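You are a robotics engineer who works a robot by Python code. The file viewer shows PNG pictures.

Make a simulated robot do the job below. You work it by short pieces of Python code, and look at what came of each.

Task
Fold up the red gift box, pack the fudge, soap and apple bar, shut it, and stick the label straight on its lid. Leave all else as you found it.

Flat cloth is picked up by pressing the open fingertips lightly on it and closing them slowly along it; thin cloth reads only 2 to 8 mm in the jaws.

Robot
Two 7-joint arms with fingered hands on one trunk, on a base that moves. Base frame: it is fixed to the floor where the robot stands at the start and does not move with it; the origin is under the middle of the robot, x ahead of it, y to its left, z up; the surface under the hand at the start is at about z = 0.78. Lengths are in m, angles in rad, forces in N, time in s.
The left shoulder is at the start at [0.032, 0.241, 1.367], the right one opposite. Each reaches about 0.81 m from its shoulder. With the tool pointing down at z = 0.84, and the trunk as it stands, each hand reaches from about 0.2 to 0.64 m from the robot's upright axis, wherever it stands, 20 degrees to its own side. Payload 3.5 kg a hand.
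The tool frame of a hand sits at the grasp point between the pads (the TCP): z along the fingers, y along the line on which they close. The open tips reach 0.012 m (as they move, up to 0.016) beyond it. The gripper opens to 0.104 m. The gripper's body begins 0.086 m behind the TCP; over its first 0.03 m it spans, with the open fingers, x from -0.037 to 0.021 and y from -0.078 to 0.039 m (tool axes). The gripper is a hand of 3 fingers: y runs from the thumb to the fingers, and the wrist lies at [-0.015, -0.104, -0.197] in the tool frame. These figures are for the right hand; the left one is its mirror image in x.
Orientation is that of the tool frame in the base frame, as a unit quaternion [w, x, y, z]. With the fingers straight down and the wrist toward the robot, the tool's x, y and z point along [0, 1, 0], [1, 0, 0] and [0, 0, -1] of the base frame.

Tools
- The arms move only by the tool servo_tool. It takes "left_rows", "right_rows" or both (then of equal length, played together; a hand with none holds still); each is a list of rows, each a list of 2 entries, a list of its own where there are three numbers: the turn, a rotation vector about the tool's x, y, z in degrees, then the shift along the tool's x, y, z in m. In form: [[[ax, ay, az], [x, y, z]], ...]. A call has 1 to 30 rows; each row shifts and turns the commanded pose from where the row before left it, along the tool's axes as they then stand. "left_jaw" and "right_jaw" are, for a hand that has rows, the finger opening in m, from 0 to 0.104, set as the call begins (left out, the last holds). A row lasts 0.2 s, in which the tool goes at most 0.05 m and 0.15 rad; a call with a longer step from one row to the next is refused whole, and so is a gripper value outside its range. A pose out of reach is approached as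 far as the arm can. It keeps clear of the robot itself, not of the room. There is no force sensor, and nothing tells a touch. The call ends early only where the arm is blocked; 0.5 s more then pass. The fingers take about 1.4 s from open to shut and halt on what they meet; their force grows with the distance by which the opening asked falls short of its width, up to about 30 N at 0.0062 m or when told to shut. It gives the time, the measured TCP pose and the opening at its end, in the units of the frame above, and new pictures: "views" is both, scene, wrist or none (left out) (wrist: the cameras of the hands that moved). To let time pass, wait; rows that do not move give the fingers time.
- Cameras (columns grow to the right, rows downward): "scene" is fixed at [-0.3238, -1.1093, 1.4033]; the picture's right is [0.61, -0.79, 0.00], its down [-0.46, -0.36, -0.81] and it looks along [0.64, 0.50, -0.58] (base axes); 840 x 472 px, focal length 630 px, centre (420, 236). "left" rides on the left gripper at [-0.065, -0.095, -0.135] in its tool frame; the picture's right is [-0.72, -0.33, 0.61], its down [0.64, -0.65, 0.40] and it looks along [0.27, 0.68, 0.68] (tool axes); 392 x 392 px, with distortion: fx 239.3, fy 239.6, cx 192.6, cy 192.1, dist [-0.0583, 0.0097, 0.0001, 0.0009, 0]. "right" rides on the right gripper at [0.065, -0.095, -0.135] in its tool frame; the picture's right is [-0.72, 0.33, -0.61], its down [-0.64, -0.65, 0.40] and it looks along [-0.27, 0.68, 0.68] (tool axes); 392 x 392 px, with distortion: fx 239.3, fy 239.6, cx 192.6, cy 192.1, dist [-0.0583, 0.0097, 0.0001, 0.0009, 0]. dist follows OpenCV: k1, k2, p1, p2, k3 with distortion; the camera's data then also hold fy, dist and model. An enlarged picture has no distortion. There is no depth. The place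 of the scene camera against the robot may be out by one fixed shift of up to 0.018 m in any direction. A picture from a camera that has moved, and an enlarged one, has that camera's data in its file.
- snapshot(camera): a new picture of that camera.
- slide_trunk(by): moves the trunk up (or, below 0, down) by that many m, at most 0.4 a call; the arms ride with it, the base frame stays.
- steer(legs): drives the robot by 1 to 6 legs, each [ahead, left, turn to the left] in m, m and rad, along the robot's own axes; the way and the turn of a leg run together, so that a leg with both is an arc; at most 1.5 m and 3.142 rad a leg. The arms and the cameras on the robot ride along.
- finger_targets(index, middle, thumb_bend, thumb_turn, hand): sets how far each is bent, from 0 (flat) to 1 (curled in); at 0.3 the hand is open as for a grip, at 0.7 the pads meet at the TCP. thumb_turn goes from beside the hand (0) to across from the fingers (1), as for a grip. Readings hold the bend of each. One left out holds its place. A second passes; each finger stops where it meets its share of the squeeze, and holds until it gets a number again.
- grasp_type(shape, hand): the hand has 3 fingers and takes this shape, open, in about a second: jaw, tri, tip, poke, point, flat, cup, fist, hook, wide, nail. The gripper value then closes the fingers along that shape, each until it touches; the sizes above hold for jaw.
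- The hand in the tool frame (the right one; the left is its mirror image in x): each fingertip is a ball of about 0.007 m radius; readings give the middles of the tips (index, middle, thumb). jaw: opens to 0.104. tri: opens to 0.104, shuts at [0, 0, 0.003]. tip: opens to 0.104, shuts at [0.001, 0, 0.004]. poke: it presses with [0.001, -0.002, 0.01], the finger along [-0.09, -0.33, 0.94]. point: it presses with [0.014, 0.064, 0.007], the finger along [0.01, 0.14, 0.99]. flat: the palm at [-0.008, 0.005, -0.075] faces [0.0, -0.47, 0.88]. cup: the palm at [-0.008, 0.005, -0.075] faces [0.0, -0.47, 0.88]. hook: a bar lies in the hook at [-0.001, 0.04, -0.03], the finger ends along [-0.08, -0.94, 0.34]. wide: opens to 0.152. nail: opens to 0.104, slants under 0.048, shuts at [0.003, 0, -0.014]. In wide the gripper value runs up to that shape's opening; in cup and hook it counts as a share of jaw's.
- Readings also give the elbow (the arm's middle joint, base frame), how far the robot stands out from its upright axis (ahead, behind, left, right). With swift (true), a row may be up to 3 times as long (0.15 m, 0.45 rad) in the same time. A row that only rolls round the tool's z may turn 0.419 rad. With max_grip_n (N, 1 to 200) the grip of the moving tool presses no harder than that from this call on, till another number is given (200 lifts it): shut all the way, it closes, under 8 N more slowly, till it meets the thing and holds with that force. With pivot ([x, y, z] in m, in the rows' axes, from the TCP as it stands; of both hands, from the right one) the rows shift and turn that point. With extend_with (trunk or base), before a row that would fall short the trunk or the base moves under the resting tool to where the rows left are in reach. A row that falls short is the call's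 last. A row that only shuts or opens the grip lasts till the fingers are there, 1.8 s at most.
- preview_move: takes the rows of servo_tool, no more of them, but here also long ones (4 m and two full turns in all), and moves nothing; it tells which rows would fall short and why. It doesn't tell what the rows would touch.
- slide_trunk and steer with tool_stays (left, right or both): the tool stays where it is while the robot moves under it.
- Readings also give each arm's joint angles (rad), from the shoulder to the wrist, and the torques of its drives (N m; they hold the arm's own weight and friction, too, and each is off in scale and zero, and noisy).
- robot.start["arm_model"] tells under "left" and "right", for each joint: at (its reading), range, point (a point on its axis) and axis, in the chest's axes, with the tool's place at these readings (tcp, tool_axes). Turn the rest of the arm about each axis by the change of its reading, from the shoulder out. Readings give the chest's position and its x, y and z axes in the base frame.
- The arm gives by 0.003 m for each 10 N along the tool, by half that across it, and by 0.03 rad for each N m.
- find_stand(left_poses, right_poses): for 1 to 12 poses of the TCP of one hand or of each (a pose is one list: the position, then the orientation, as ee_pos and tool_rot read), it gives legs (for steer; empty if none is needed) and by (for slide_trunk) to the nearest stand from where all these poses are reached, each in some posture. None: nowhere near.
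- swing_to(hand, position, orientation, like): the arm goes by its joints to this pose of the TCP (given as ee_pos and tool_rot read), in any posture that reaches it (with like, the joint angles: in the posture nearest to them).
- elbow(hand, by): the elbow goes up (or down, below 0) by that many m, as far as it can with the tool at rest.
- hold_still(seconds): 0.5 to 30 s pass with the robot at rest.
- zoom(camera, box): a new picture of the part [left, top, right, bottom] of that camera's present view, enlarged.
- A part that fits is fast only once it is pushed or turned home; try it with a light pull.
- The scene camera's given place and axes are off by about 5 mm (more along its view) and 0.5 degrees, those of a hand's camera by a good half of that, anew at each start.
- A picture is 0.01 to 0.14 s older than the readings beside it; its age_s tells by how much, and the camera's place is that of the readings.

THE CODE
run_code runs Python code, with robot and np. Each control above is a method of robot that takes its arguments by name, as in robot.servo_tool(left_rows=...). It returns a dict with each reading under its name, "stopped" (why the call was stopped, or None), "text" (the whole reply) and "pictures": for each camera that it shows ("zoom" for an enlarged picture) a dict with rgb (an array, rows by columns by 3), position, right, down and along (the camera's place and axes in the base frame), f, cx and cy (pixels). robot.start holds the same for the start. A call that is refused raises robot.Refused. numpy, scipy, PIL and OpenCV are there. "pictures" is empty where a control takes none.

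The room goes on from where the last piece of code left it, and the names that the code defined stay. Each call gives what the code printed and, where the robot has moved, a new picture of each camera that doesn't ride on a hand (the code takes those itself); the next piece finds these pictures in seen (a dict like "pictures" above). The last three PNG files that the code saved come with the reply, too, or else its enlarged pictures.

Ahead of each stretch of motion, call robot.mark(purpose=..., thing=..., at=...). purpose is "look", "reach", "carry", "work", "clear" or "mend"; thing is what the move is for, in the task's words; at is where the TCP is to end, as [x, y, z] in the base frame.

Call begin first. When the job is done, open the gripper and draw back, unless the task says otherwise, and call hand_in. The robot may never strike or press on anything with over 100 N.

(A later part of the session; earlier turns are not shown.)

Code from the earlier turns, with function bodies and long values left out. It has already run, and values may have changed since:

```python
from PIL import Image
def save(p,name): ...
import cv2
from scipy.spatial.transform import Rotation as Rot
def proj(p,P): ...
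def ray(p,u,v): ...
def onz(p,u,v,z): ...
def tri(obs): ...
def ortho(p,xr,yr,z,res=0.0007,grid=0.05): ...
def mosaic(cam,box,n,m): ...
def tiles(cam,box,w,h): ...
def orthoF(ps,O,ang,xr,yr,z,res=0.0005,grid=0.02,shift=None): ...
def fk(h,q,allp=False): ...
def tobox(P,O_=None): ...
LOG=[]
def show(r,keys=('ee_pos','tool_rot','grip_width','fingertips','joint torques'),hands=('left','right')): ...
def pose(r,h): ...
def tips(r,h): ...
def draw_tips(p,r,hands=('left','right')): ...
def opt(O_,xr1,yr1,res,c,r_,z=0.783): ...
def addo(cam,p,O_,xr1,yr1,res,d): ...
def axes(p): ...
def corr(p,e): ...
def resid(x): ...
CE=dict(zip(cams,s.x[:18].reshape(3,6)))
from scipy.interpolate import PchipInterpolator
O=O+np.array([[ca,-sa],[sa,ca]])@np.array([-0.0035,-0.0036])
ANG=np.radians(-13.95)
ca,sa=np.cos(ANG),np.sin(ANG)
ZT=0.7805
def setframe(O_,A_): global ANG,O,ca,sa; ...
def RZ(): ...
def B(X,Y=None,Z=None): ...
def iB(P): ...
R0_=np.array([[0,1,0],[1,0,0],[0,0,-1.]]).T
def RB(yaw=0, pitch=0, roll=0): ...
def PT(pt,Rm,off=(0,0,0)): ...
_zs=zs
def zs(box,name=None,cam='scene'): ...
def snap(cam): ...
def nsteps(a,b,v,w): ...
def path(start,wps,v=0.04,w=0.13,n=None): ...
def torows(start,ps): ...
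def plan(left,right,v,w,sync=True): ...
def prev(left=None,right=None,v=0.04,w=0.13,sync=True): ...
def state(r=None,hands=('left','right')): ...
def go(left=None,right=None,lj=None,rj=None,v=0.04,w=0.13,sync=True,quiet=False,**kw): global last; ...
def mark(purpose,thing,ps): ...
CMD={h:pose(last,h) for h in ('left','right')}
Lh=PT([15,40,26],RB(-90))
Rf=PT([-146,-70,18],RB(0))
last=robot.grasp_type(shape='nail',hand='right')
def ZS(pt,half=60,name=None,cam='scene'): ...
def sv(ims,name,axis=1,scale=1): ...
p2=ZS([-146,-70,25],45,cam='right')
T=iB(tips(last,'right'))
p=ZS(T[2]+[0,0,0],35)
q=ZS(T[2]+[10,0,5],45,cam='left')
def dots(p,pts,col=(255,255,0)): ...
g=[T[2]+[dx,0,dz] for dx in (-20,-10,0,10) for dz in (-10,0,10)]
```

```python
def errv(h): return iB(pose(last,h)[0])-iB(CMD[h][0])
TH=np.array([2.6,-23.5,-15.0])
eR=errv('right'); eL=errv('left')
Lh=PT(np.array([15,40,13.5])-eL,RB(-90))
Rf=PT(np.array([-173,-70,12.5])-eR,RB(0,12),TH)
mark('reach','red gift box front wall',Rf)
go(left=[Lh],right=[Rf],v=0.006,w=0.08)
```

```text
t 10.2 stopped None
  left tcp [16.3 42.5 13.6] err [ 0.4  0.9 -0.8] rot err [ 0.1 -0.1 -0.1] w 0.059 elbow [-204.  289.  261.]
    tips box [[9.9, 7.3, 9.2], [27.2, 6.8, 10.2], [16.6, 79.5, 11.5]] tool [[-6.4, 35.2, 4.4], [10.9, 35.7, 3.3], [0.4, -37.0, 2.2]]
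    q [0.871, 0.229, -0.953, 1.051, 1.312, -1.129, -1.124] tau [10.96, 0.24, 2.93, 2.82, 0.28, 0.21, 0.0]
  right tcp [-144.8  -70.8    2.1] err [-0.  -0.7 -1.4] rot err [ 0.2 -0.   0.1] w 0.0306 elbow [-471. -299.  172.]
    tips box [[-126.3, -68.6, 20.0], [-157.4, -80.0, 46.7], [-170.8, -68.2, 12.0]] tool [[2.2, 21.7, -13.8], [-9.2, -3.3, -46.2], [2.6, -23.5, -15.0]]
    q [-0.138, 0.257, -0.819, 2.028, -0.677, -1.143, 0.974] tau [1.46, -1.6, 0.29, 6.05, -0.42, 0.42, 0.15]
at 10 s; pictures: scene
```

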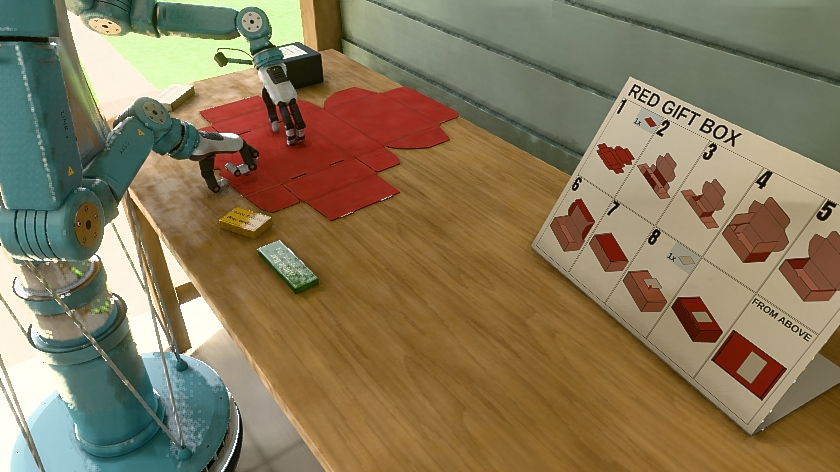

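```python
def sh(h,d,Rm=None):
    return (CMD[h][0]+RZ()@(np.array(d,float)/1000),CMD[h][1] if Rm is None else Rm)
def jac(r,h):
    q=np.array(r[h+'_joint angles']); C=np.array(r['chest axes']).T; p0,R0=fk(h,q); J=[]
    for i in range(7):
        q2=q.copy(); q2[i]+=1e-5; J.append(RZ().T@C@(fk(h,q2)[0]-p0)/1e-5)
    return np.array(J).T
def dF(r0,r1,h):
    dt=np.array(r1[h+'_joint torques'])-np.array(r0[h+'_joint torques']); w=1/np.array([.6,.6,.4,.4,.12,.12,.08])
    return np.linalg.lstsq((jac(r1,h)*w).T,-dt*w,rcond=None)[0].round(1)
r0=last
go(left=[sh('left',[0,0,-3])],right=[sh('right',[0,0,-2.5])],v=0.0015)
print(dF(r0,last,'left'),dF(r0,last,'right'))
T=iB(tips(last,'right'))
p=ZS(T[2]+[5,0,-3],35); q=ZS(T[2]+[10,0,-5],35,cam='left'); q2=ZS(T[2]+[10,0,-5],28,cam='right')
sv([p],'c1.png'); sv([q,q2],'c2.png',scale=1.8)
```

```text
t 11.1 stopped None
  left tcp [16.3 42.1 13.4] err [0.4 0.6 2. ] rot err [-0.3 -0.2  0.1] w 0.0593 elbow [-204.  289.  261.]
    tips box [[9.8, 4.5, 9.9], [27.1, 5.7, 9.6], [16.2, 80.1, 10.3]] tool [[-6.4, 37.6, 3.7], [10.9, 36.4, 3.9], [-0.1, -38.0, 2.9]]
    q [0.871, 0.227, -0.951, 1.045, 1.316, -1.127, -1.131] tau [9.41, 0.81, 1.88, 1.84, -0.3, 0.46, -0.02]
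  right tcp [-144.7  -71.4    0.3] err [ 0.  -1.3 -0.7] rot err [ 0.2 -0.   0.1] w 0.0306 elbow [-471. -299.  172.]
    tips box [[-126.3, -69.2, 18.2], [-157.4, -80.6, 44.9], [-170.8, -68.8, 10.2]] tool [[2.2, 21.7, -13.8], [-9.2, -3.3, -46.2], [2.6, -23.5, -15.0]]
    q [-0.138, 0.253, -0.82, 2.019, -0.681, -1.138, 0.977] tau [2.3, -2.64, -0.09, 6.06, -0.43, 0.33, 0.13]
[-1.7  0.8  5.4] [ 0.4 -0.  -0.6]
at 11 s; pictures: scene, c1.png, c2.png
```

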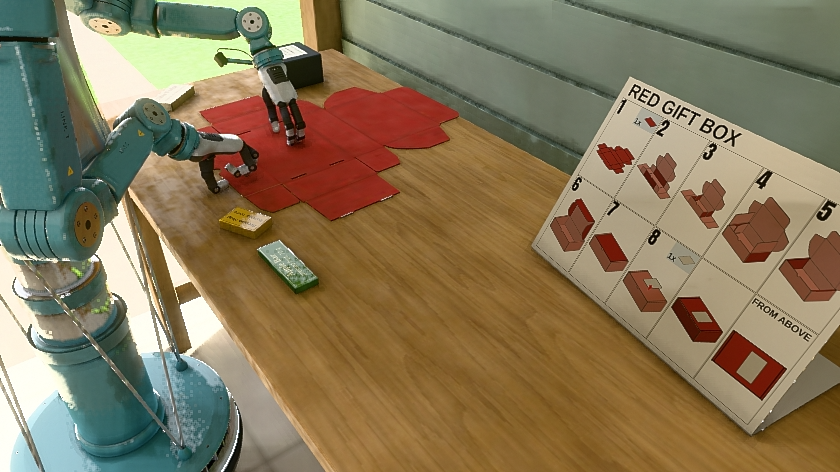

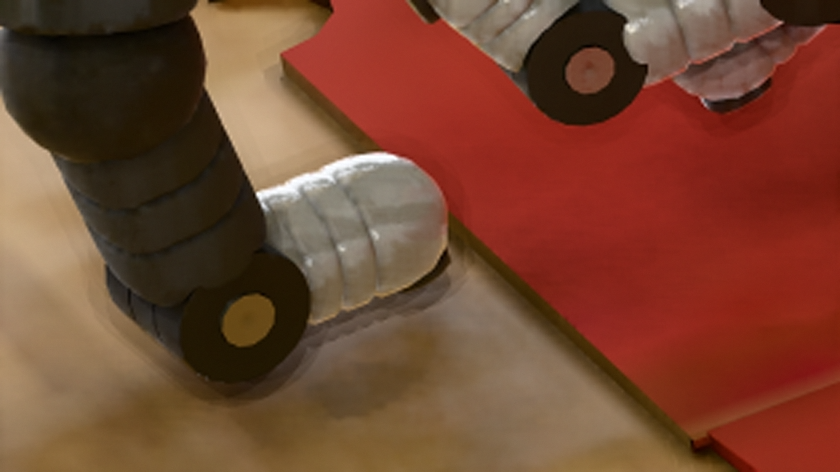

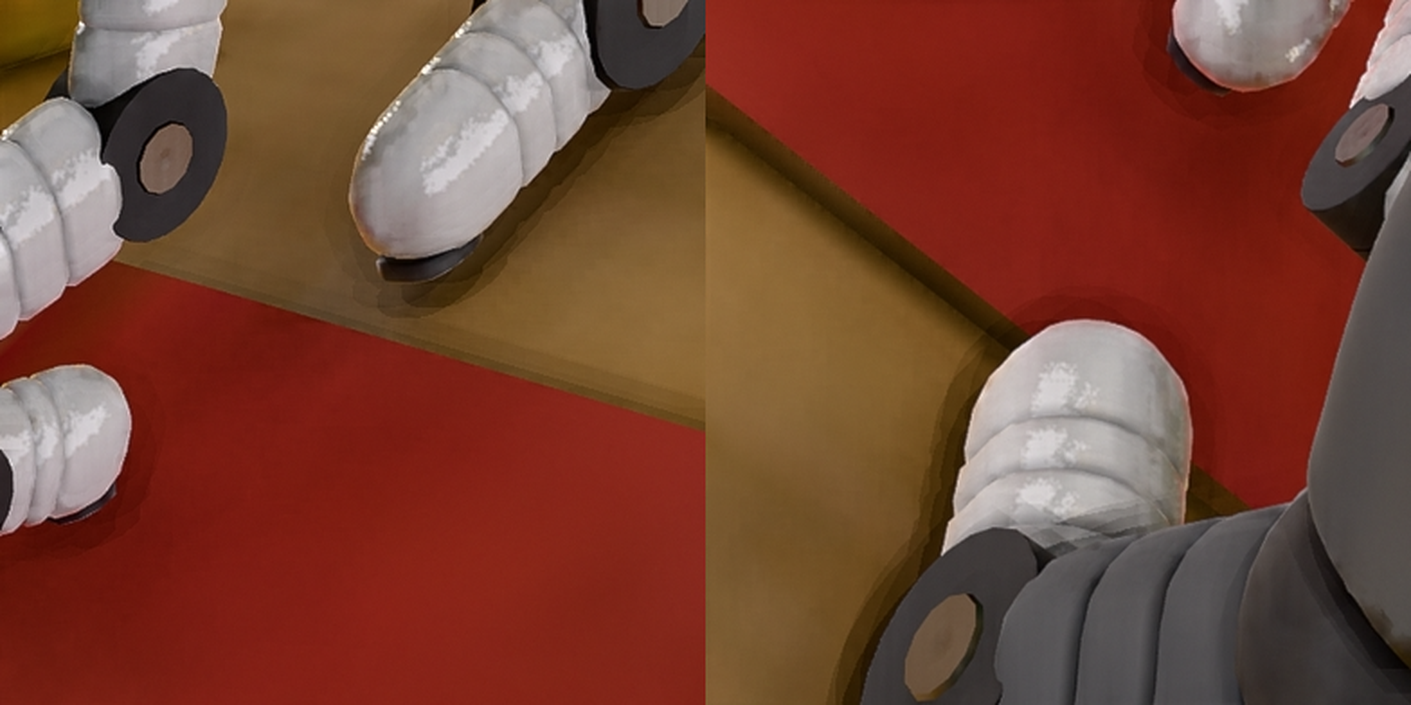

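```python
r0=last
go(right=[sh('right',[0,0,-2.5])],v=0.0015)
print(dF(r0,last,'right'))
T=iB(tips(last,'right'))
p=ZS(T[2]+[5,0,-3],35); q=ZS(T[2]+[10,0,-5],35,cam='left'); q2=ZS(T[2]+[10,0,-5],28,cam='right')
sv([p],'c1.png'); sv([q,q2],'c2.png',scale=1.8)
```

```text
t 12.0 stopped None
  right tcp [-146.9  -71.2   -1.7] err [-2.2 -1.1 -0.2] rot err [ 0.2 -0.   0.1] w 0.0306 elbow [-470. -296.  173.]
    tips box [[-128.5, -69.1, 16.2], [-159.6, -80.4, 42.9], [-173.0, -68.6, 8.2]] tool [[2.2, 21.7, -13.8], [-9.2, -3.3, -46.2], [2.6, -23.5, -15.0]]
    q [-0.141, 0.253, -0.82, 2.014, -0.686, -1.131, 0.984] tau [1.33, -2.15, 0.01, 5.93, -0.4, 0.34, 0.13]
[0.3 0.1 0.3]
at 12 s; pictures: scene, c1.png, c2.png
```

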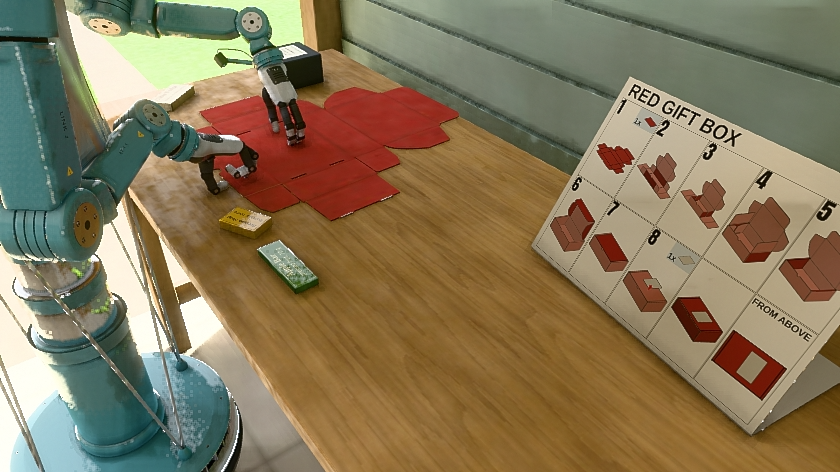

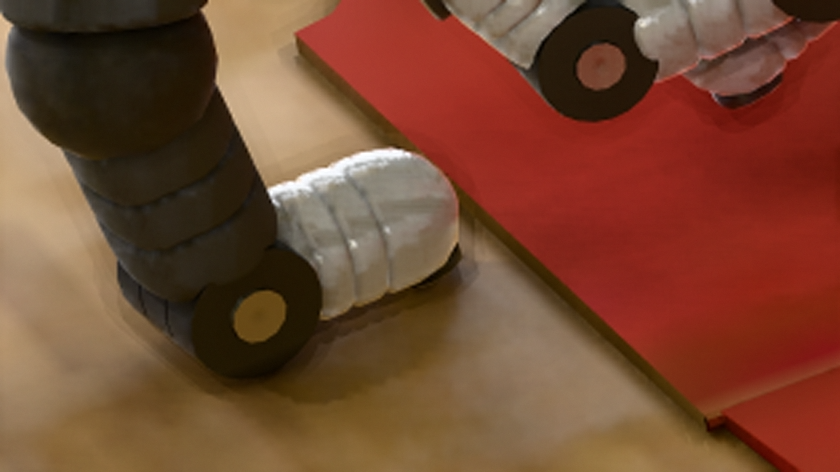

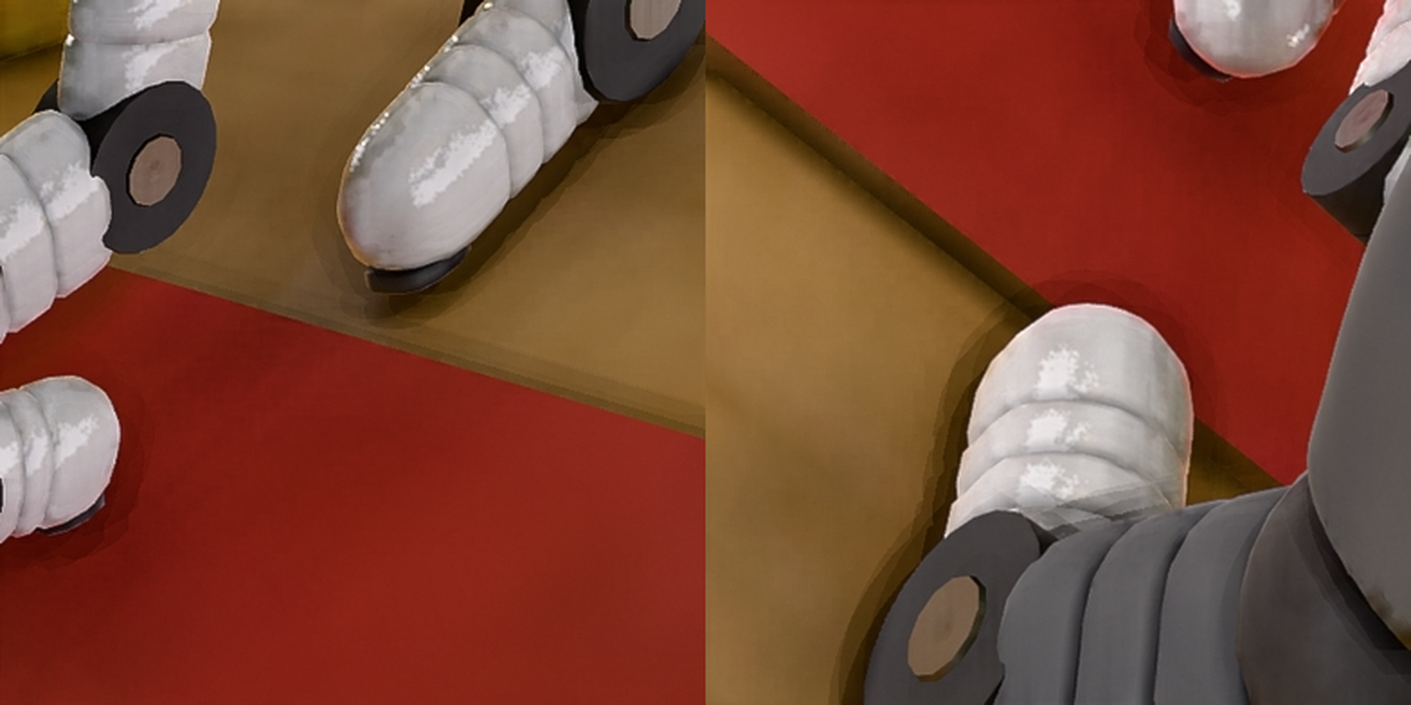

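```python
r0=last
go(right=[sh('right',[2,0,-1.8])],v=0.0015)
print(dF(r0,last,'right'))
T=iB(tips(last,'right'))
p=ZS(T[2]+[5,0,-3],35); q=ZS(T[2]+[10,0,-5],35,cam='left'); q2=ZS(T[2]+[10,0,-5],28,cam='right')
sv([p],'c1.png'); sv([q,q2],'c2.png',scale=1.8)
```

```text
t 12.8 stopped None
  right tcp [-143.3  -70.1   -3.3] err [-0.5  0.  -0. ] rot err [0.3 0.  0.2] w 0.0305 elbow [-470. -295.  170.]
    tips box [[-124.8, -68.0, 14.6], [-155.9, -79.3, 41.3], [-169.3, -67.5, 6.6]] tool [[2.2, 21.7, -13.8], [-9.2, -3.3, -46.2], [2.6, -23.5, -15.0]]
    q [-0.134, 0.251, -0.817, 2.005, -0.677, -1.129, 0.983] tau [1.8, -2.06, 0.43, 5.4, -0.28, 0.23, 0.09]
[-1.3 -0.   2.1]
at 13 s; pictures: scene, c1.png, c2.png
```

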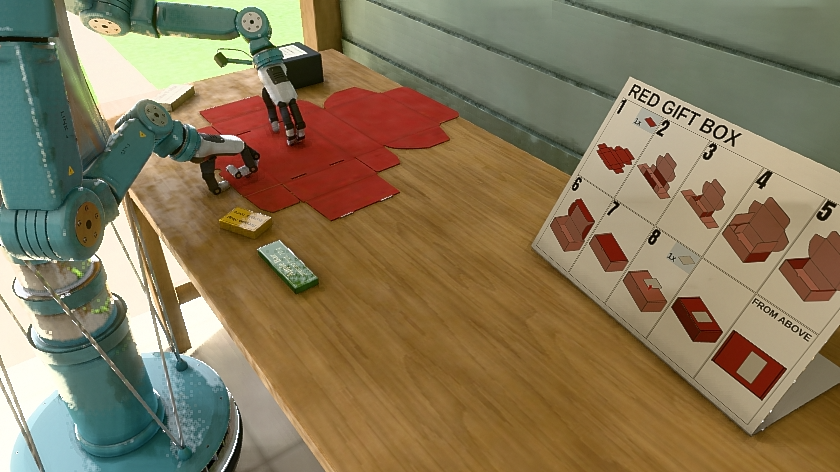

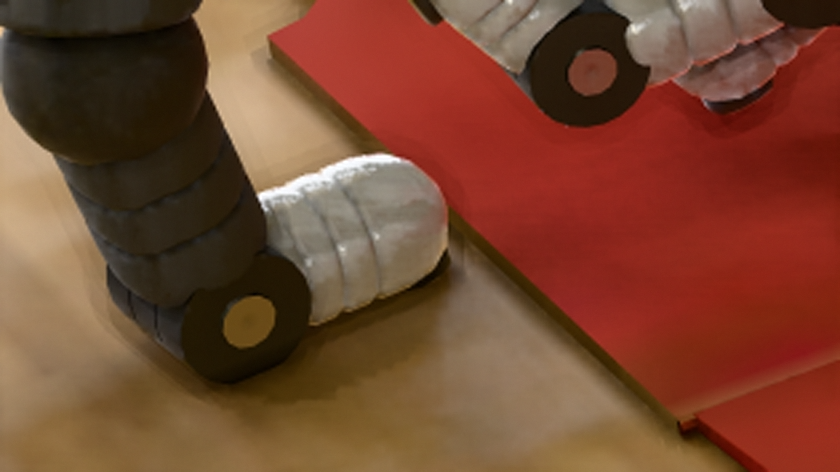

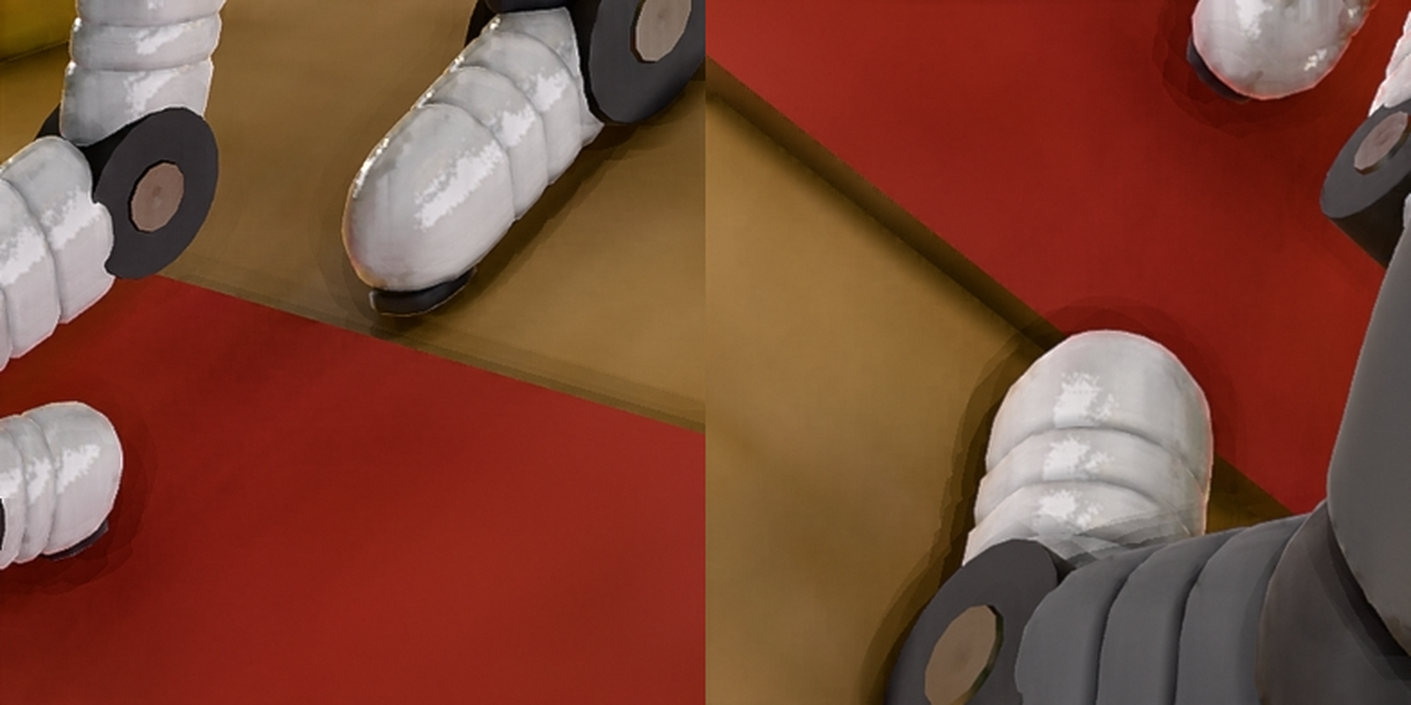

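```python
r0=last
mark('work','red gift box front wall',sh('right',[8,0,-0.7]))
go(right=[sh('right',[2,0,-0.7]),sh('right',[8,0,-0.7])],v=0.002)
print(dF(r0,last,'right'),dF(r0,last,'left'))
def look3(T,name='c'):
    p=ZS(T+[5,0,-3],45); q=ZS(T+[10,0,-5],35,cam='left'); q2=ZS(T+[10,0,-5],35,cam='right')
    sv([p],'c1.png'); sv([q,q2],'c2.png',scale=1.8)
look3(iB(tips(last,'right'))[2])
```

```text
t 14.3 stopped None
  right tcp [-138.4  -69.9   -3. ] err [-3.6  0.2  1. ] rot err [0.5 0.2 0. ] w 0.0309 elbow [-463. -294.  171.]
    tips box [[-119.9, -67.8, 14.9], [-150.8, -79.3, 41.6], [-164.4, -67.8, 6.9]] tool [[2.2, 21.7, -13.8], [-9.2, -3.3, -46.2], [2.2, -23.5, -14.9]]
    q [-0.117, 0.246, -0.808, 1.997, -0.658, -1.129, 0.97] tau [3.57, -1.13, 1.3, 5.07, -0.77, 0.65, 0.16]
[-5.5 -0.5  2.4] [ 2.2 -0.5  0.6]
at 14 s; pictures: scene, c1.png, c2.png
```

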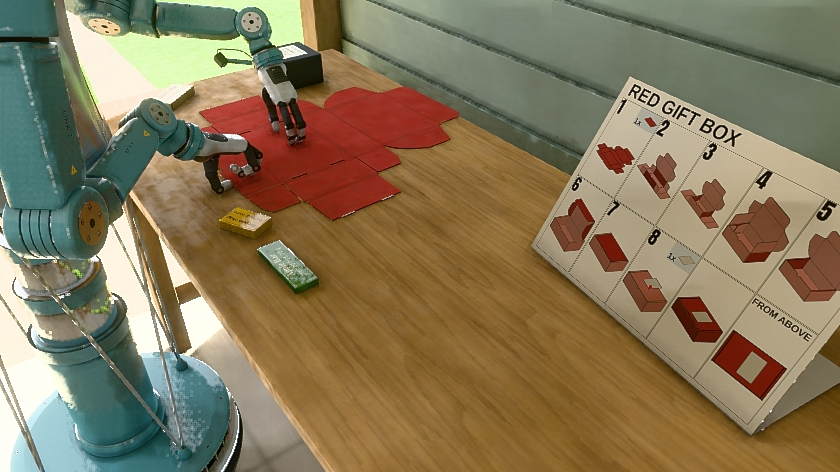

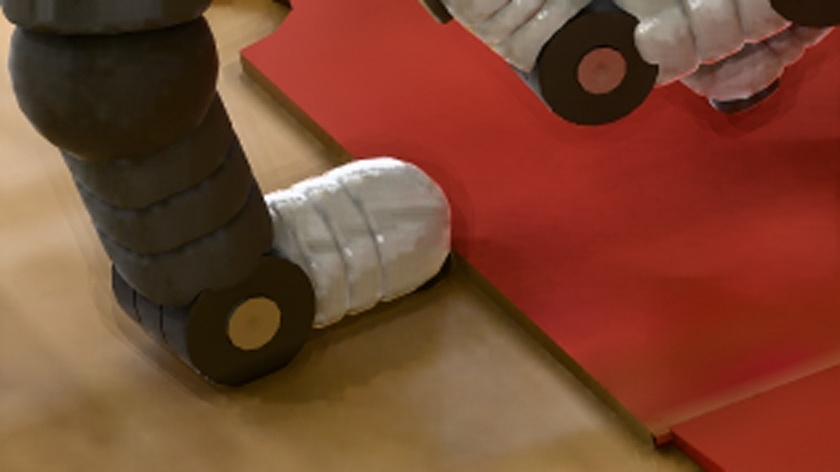

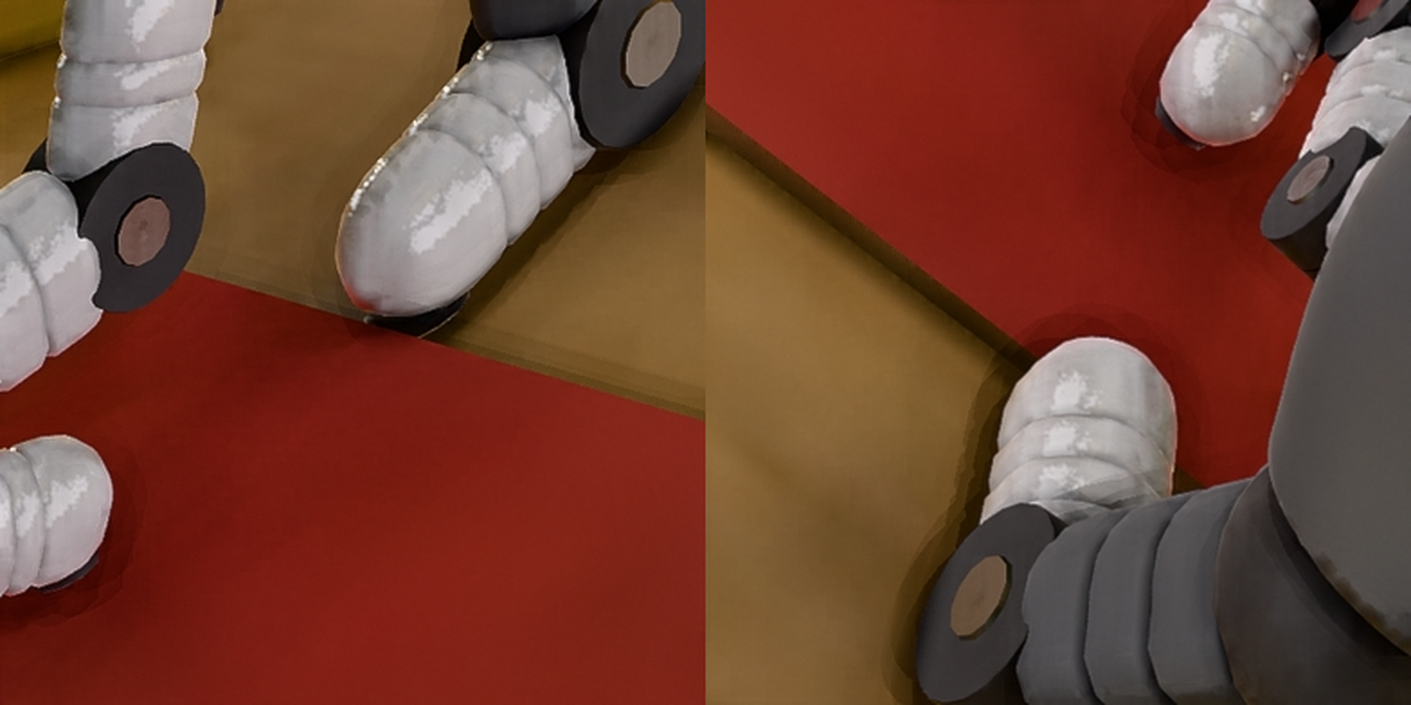

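```python
r0=last
go(right=[sh('right',[1.5,0,1]),sh('right',[2,0,7]),sh('right',[3.5,0,15])],v=0.003)
print(dF(r0,last,'right'),dF(r0,last,'left'))
look3(iB(tips(last,'right'))[2])
```

```text
t 15.9 stopped None
  right tcp [-132.9  -71.2   11.1] err [-1.7 -1.   0.1] rot err [0.2 0.1 0.1] w 0.0307 elbow [-459. -294.  169.]
    tips box [[-114.5, -69.0, 29.0], [-145.6, -80.4, 55.6], [-157.9, -69.6, 22.6]] tool [[2.2, 21.7, -13.8], [-9.2, -3.3, -46.2], [1.6, -22.1, -16.3]]
    q [-0.108, 0.244, -0.801, 2.037, -0.639, -1.162, 0.934] tau [2.49, -1.55, -0.02, 6.0, -0.53, 0.49, 0.17]
[ 5.2  0.2 -4. ] [ 1.  -1.7 -0.2]
at 16 s; pictures: scene, c1.png, c2.png
```

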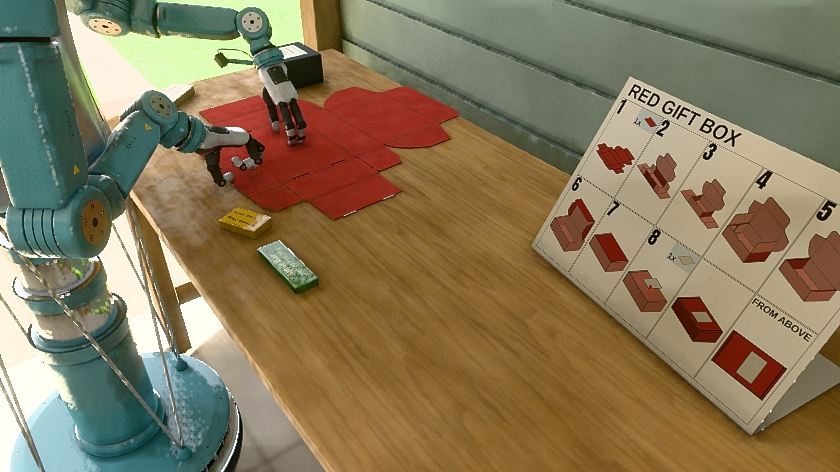

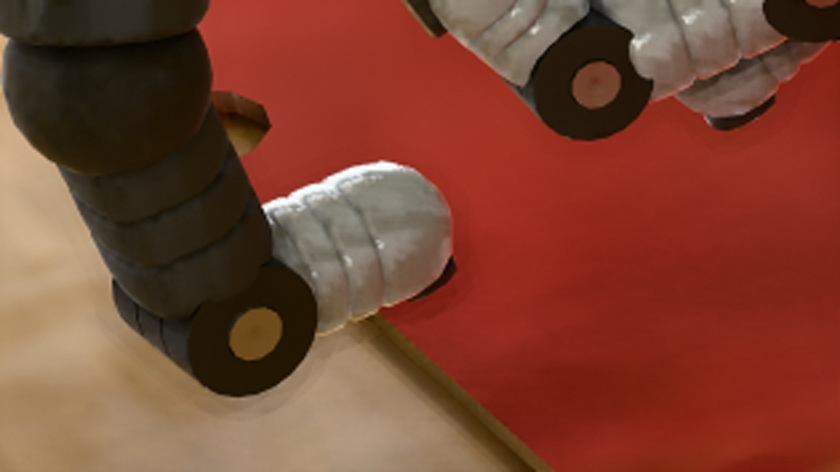

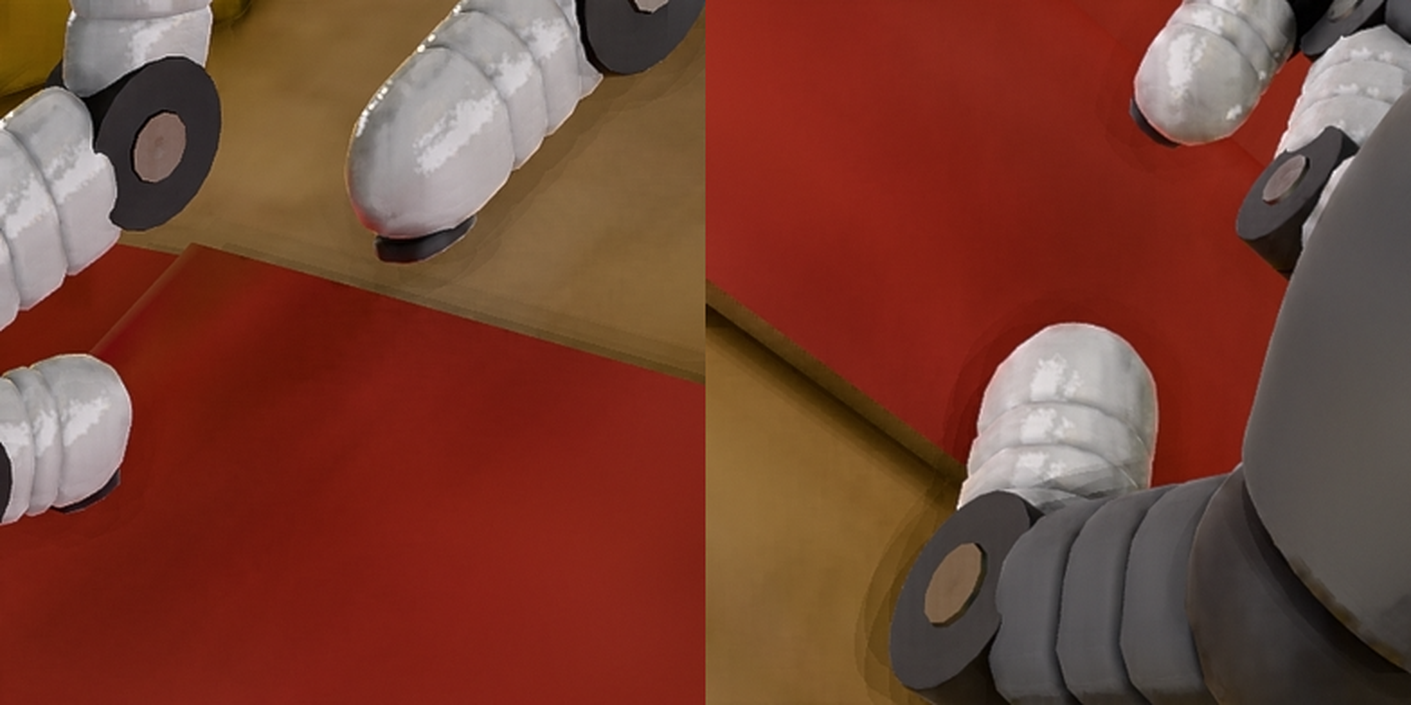

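```python
T=iB(tips(last,'right'))
p=ZS(T[2]+[-5,0,0],30); q=ZS(T[2]+[-3,0,0],24,cam='left'); q2=ZS(T[0]+[8,0,0],24,cam='left')
sv([draw_tips(p,last)],'c1.png'); sv([draw_tips(q,last),draw_tips(q2,last)],'c2.png',scale=2)
PP=(p,q,q2)
TS=tiles('scene',[170,70,480,240],140,79)
Image.fromarray(orthoF(TS,O,ANG,(-0.2,0.42),(-0.33,0.33),0.7837,res=0.0006)).save('oS.png')
print(iB(p['position']),iB(q['position']))
```

```text
[ -515.06627248 -1087.31895765   617.01440583] [-49.66131484 134.13355334 149.76743901]
at 16 s; pictures: c1.png, c2.png, oS.png
```

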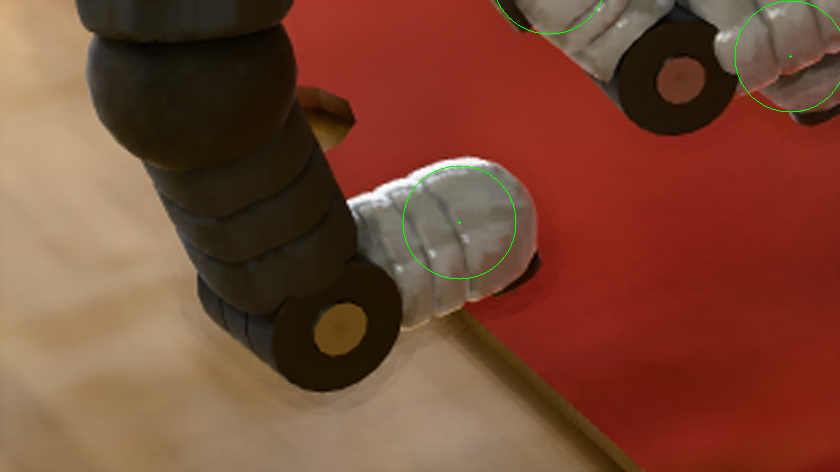

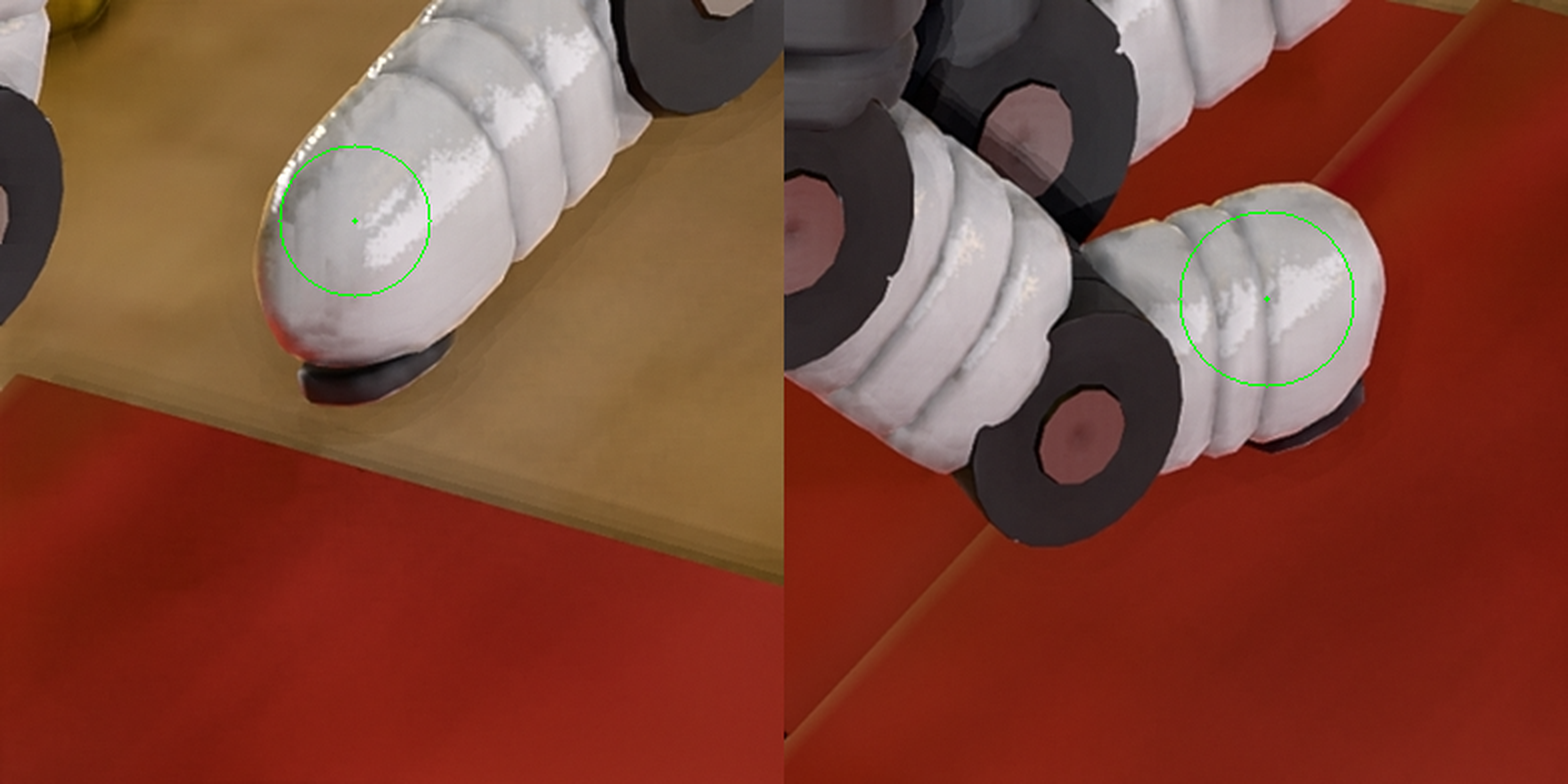

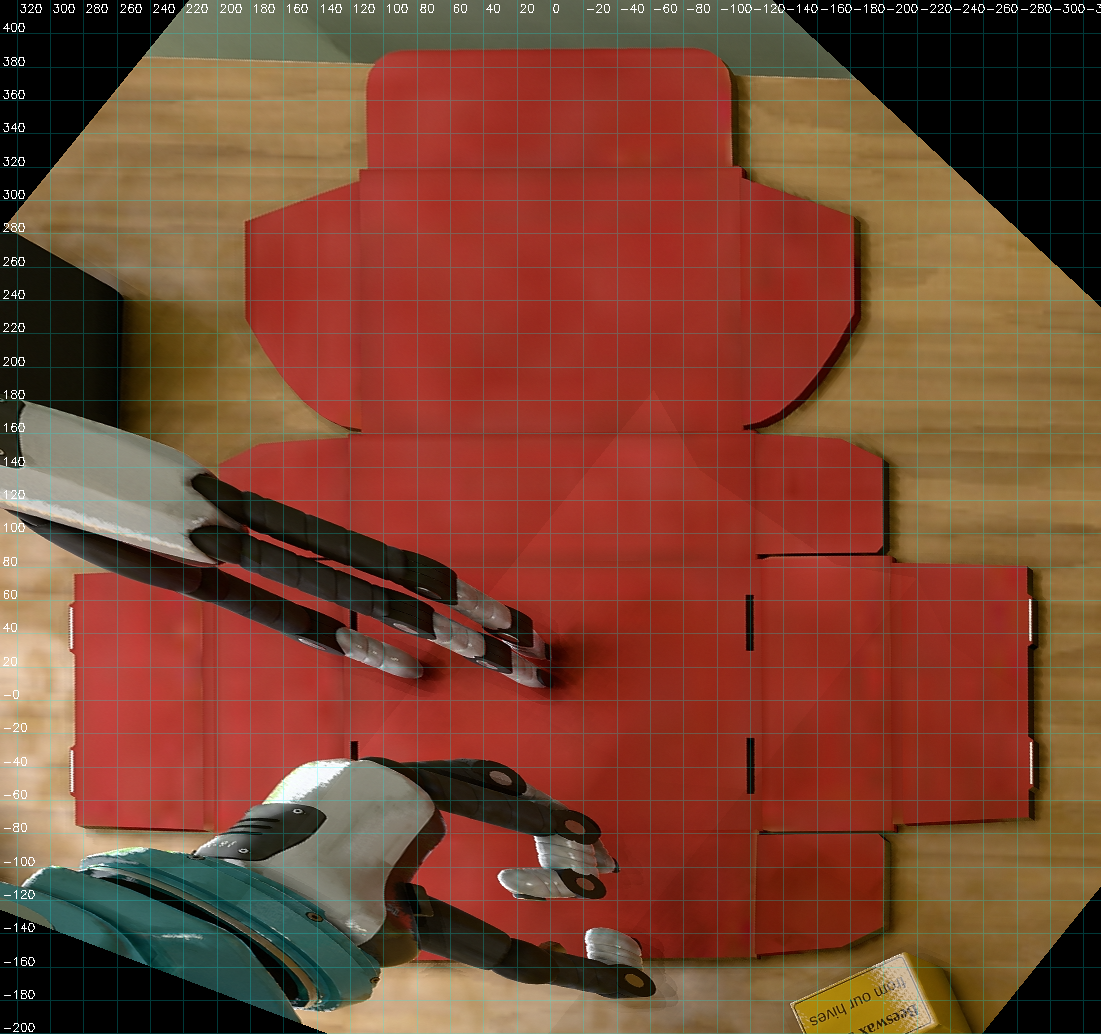

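```python
setframe(B(2.4,0,0)[:2],ANG+np.radians(0.38))
r0=last
THo=np.array([-0.3,-59.2,2.2])
Rf=PT([-170,-70,7.0],RB(0,3),THo)
mark('mend','red gift box front wall',Rf)
go(left=[sh('left',[0,0,-4.5])],right=[sh('right',[3,0,20],RB(0,9)),PT([-170,-70,30],RB(0,4),THo)],rj=0.104,v=0.008)
r1=last
go(right=[PT([-170,-70,14],RB(0,3),THo)+(0.008,),Rf+(0.003,)])
print(dF(r0,last,'left'),dF(r1,last,'right'))
look3(iB(tips(last,'right'))[2])
```

```text
t 18.2 stopped None
  left tcp [14.7 39.4 13.7] err [ 0.9 -2.1  6.8] rot err [-0.4  0.2  0.1] w 0.06 elbow [-204.  286.  264.]
    tips box [[8.6, 2.6, 9.4], [25.4, 2.0, 10.1], [15.0, 78.1, 10.5]] tool [[-5.8, 36.8, 4.6], [11.0, 37.3, 3.9], [0.0, -38.7, 2.9]]
    q [0.873, 0.222, -0.951, 1.037, 1.316, -1.122, -1.138] tau [5.92, 2.83, -0.3, -0.43, -1.31, 0.05, -0.07]
  right tcp [-111.6  -70.7   33.5] err [-0.5 -1.  -2.8] rot err [ 0.1 -0.3 -0.2] w 0.1001 elbow [-419. -283.  167.]
    tips box [[-56.4, -70.3, 33.8], [-118.0, -79.7, 79.4], [-170.6, -70.6, 28.2]] tool [[0.3, 55.1, 3.4], [-9.2, -3.3, -46.2], [0.3, -59.2, 1.3]]
    q [0.052, 0.211, -0.766, 2.066, -0.386, -1.381, 0.785] tau [4.61, -3.03, 0.52, 5.6, -0.35, 0.53, 0.14]
t 19.5 stopped None
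  right tcp [-110.3  -70.4   12.5] err [ 0.7 -0.7  0.2] rot err [-0.2 -0.  -0.1] w 0.1001 elbow [-418. -282.  166.]
    tips box [[-55.0, -70.0, 12.2], [-116.1, -79.6, 58.5], [-169.3, -70.2, 7.9]] tool [[0.3, 55.1, 3.4], [-9.2, -3.3, -46.2], [0.3, -59.2, 1.3]]
    q [0.045, 0.211, -0.761, 1.993, -0.382, -1.314, 0.808] tau [3.5, -2.09, 0.76, 5.44, -0.36, 0.47, 0.17]
[-4.   1.2  8.3] [-0.1  0.4  0.9]
at 19 s; pictures: scene, c1.png, c2.png
```

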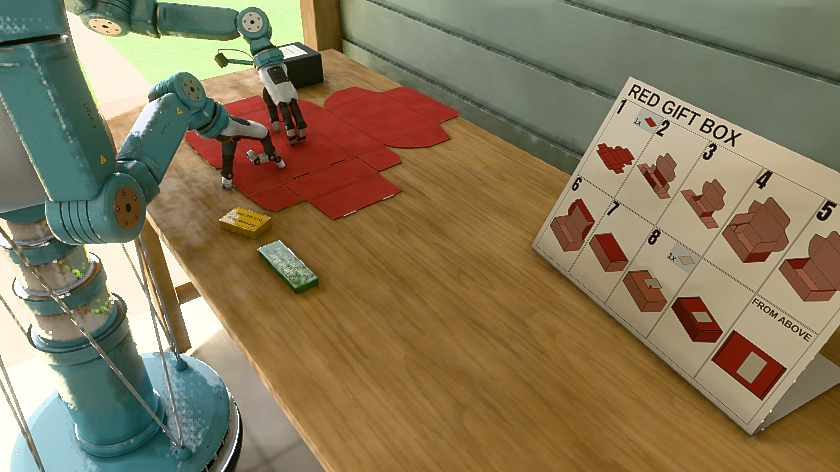

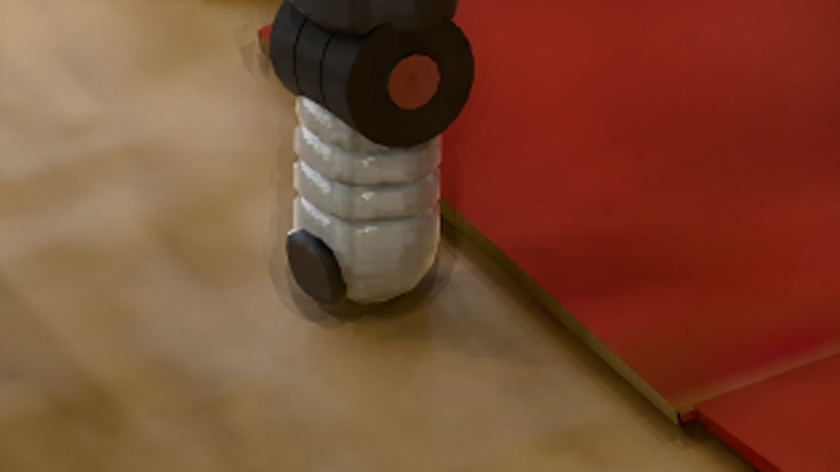

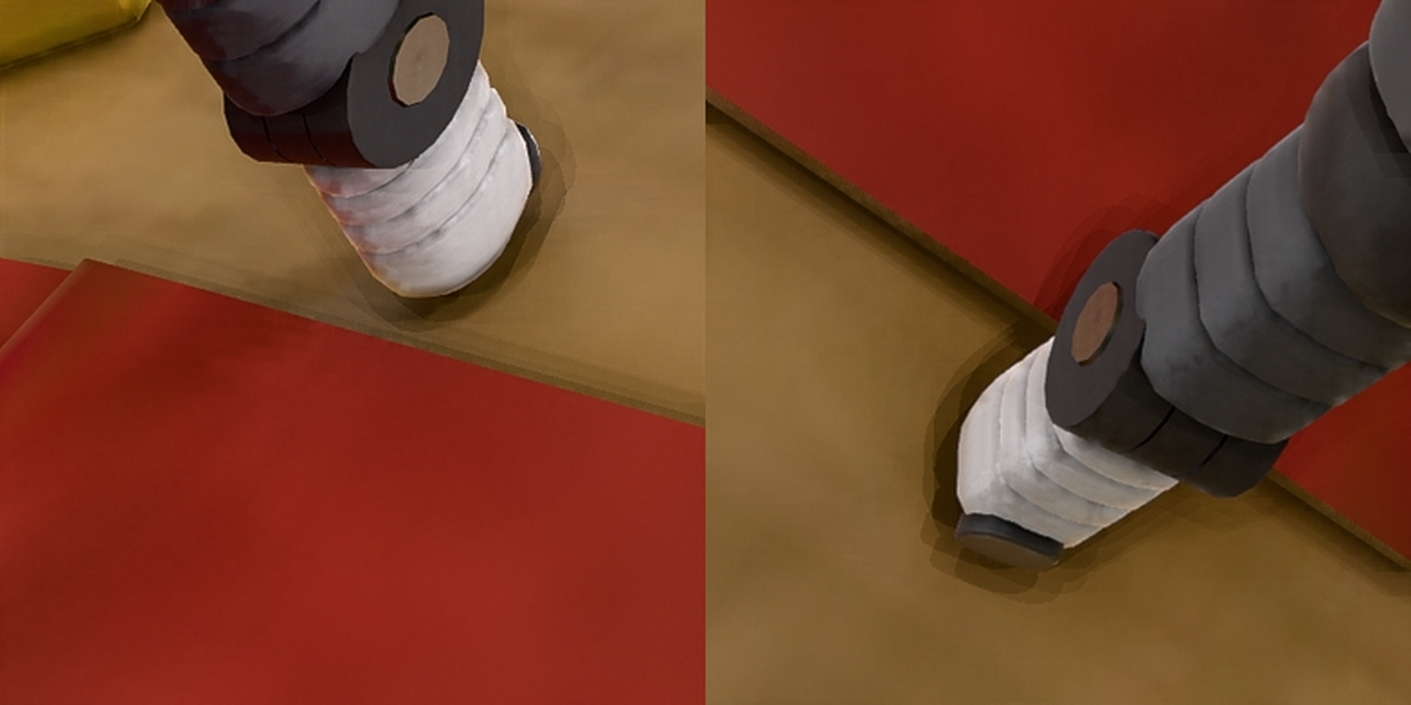

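```python
r0=last
mark('work','red gift box front wall',sh('right',[10,0,-1.2]))
go(right=[sh('right',[3,0,-1.2]),sh('right',[10,0,-1.2])],v=0.003)
print(dF(r0,last,'right'),dF(r0,last,'left')); state(hands=('left',))
look3(iB(tips(last,'right'))[2])
```

```text
t 20.7 stopped None
  right tcp [-101.1  -69.6   10.6] err [-0.1  0.1 -0.5] rot err [-0.  -0.  -0.1] w 0.0981 elbow [-411. -283.  167.]
    tips box [[-45.9, -69.2, 10.1], [-106.8, -78.8, 56.6], [-163.0, -69.8, 6.0]] tool [[0.3, 55.1, 3.4], [-9.2, -3.3, -46.2], [-0.1, -62.1, 1.3]]
    q [0.068, 0.201, -0.75, 1.965, -0.363, -1.307, 0.801] tau [5.06, -2.27, 1.09, 6.01, -0.6, 0.65, 0.13]
[-0.8  0.3 -1.7] [0.1 1.  1.2]
t 20.7 stopped None
  left tcp [14.5 39.9 14.2] err [ 0.7 -1.6  7.3] rot err [-0.1  0.   0.1] w 0.0629 elbow [-204.  287.  262.]
    tips box [[8.4, 3.1, 9.7], [25.2, 2.5, 10.4], [14.8, 78.2, 10.3]] tool [[-5.8, 36.8, 4.6], [11.0, 37.3, 3.9], [0.0, -38.3, 3.8]]
    q [0.874, 0.222, -0.953, 1.038, 1.312, -1.124, -1.131] tau [5.88, 1.89, -0.22, -0.98, -1.26, 0.18, -0.14]
at 21 s; pictures: scene, c1.png, c2.png
```

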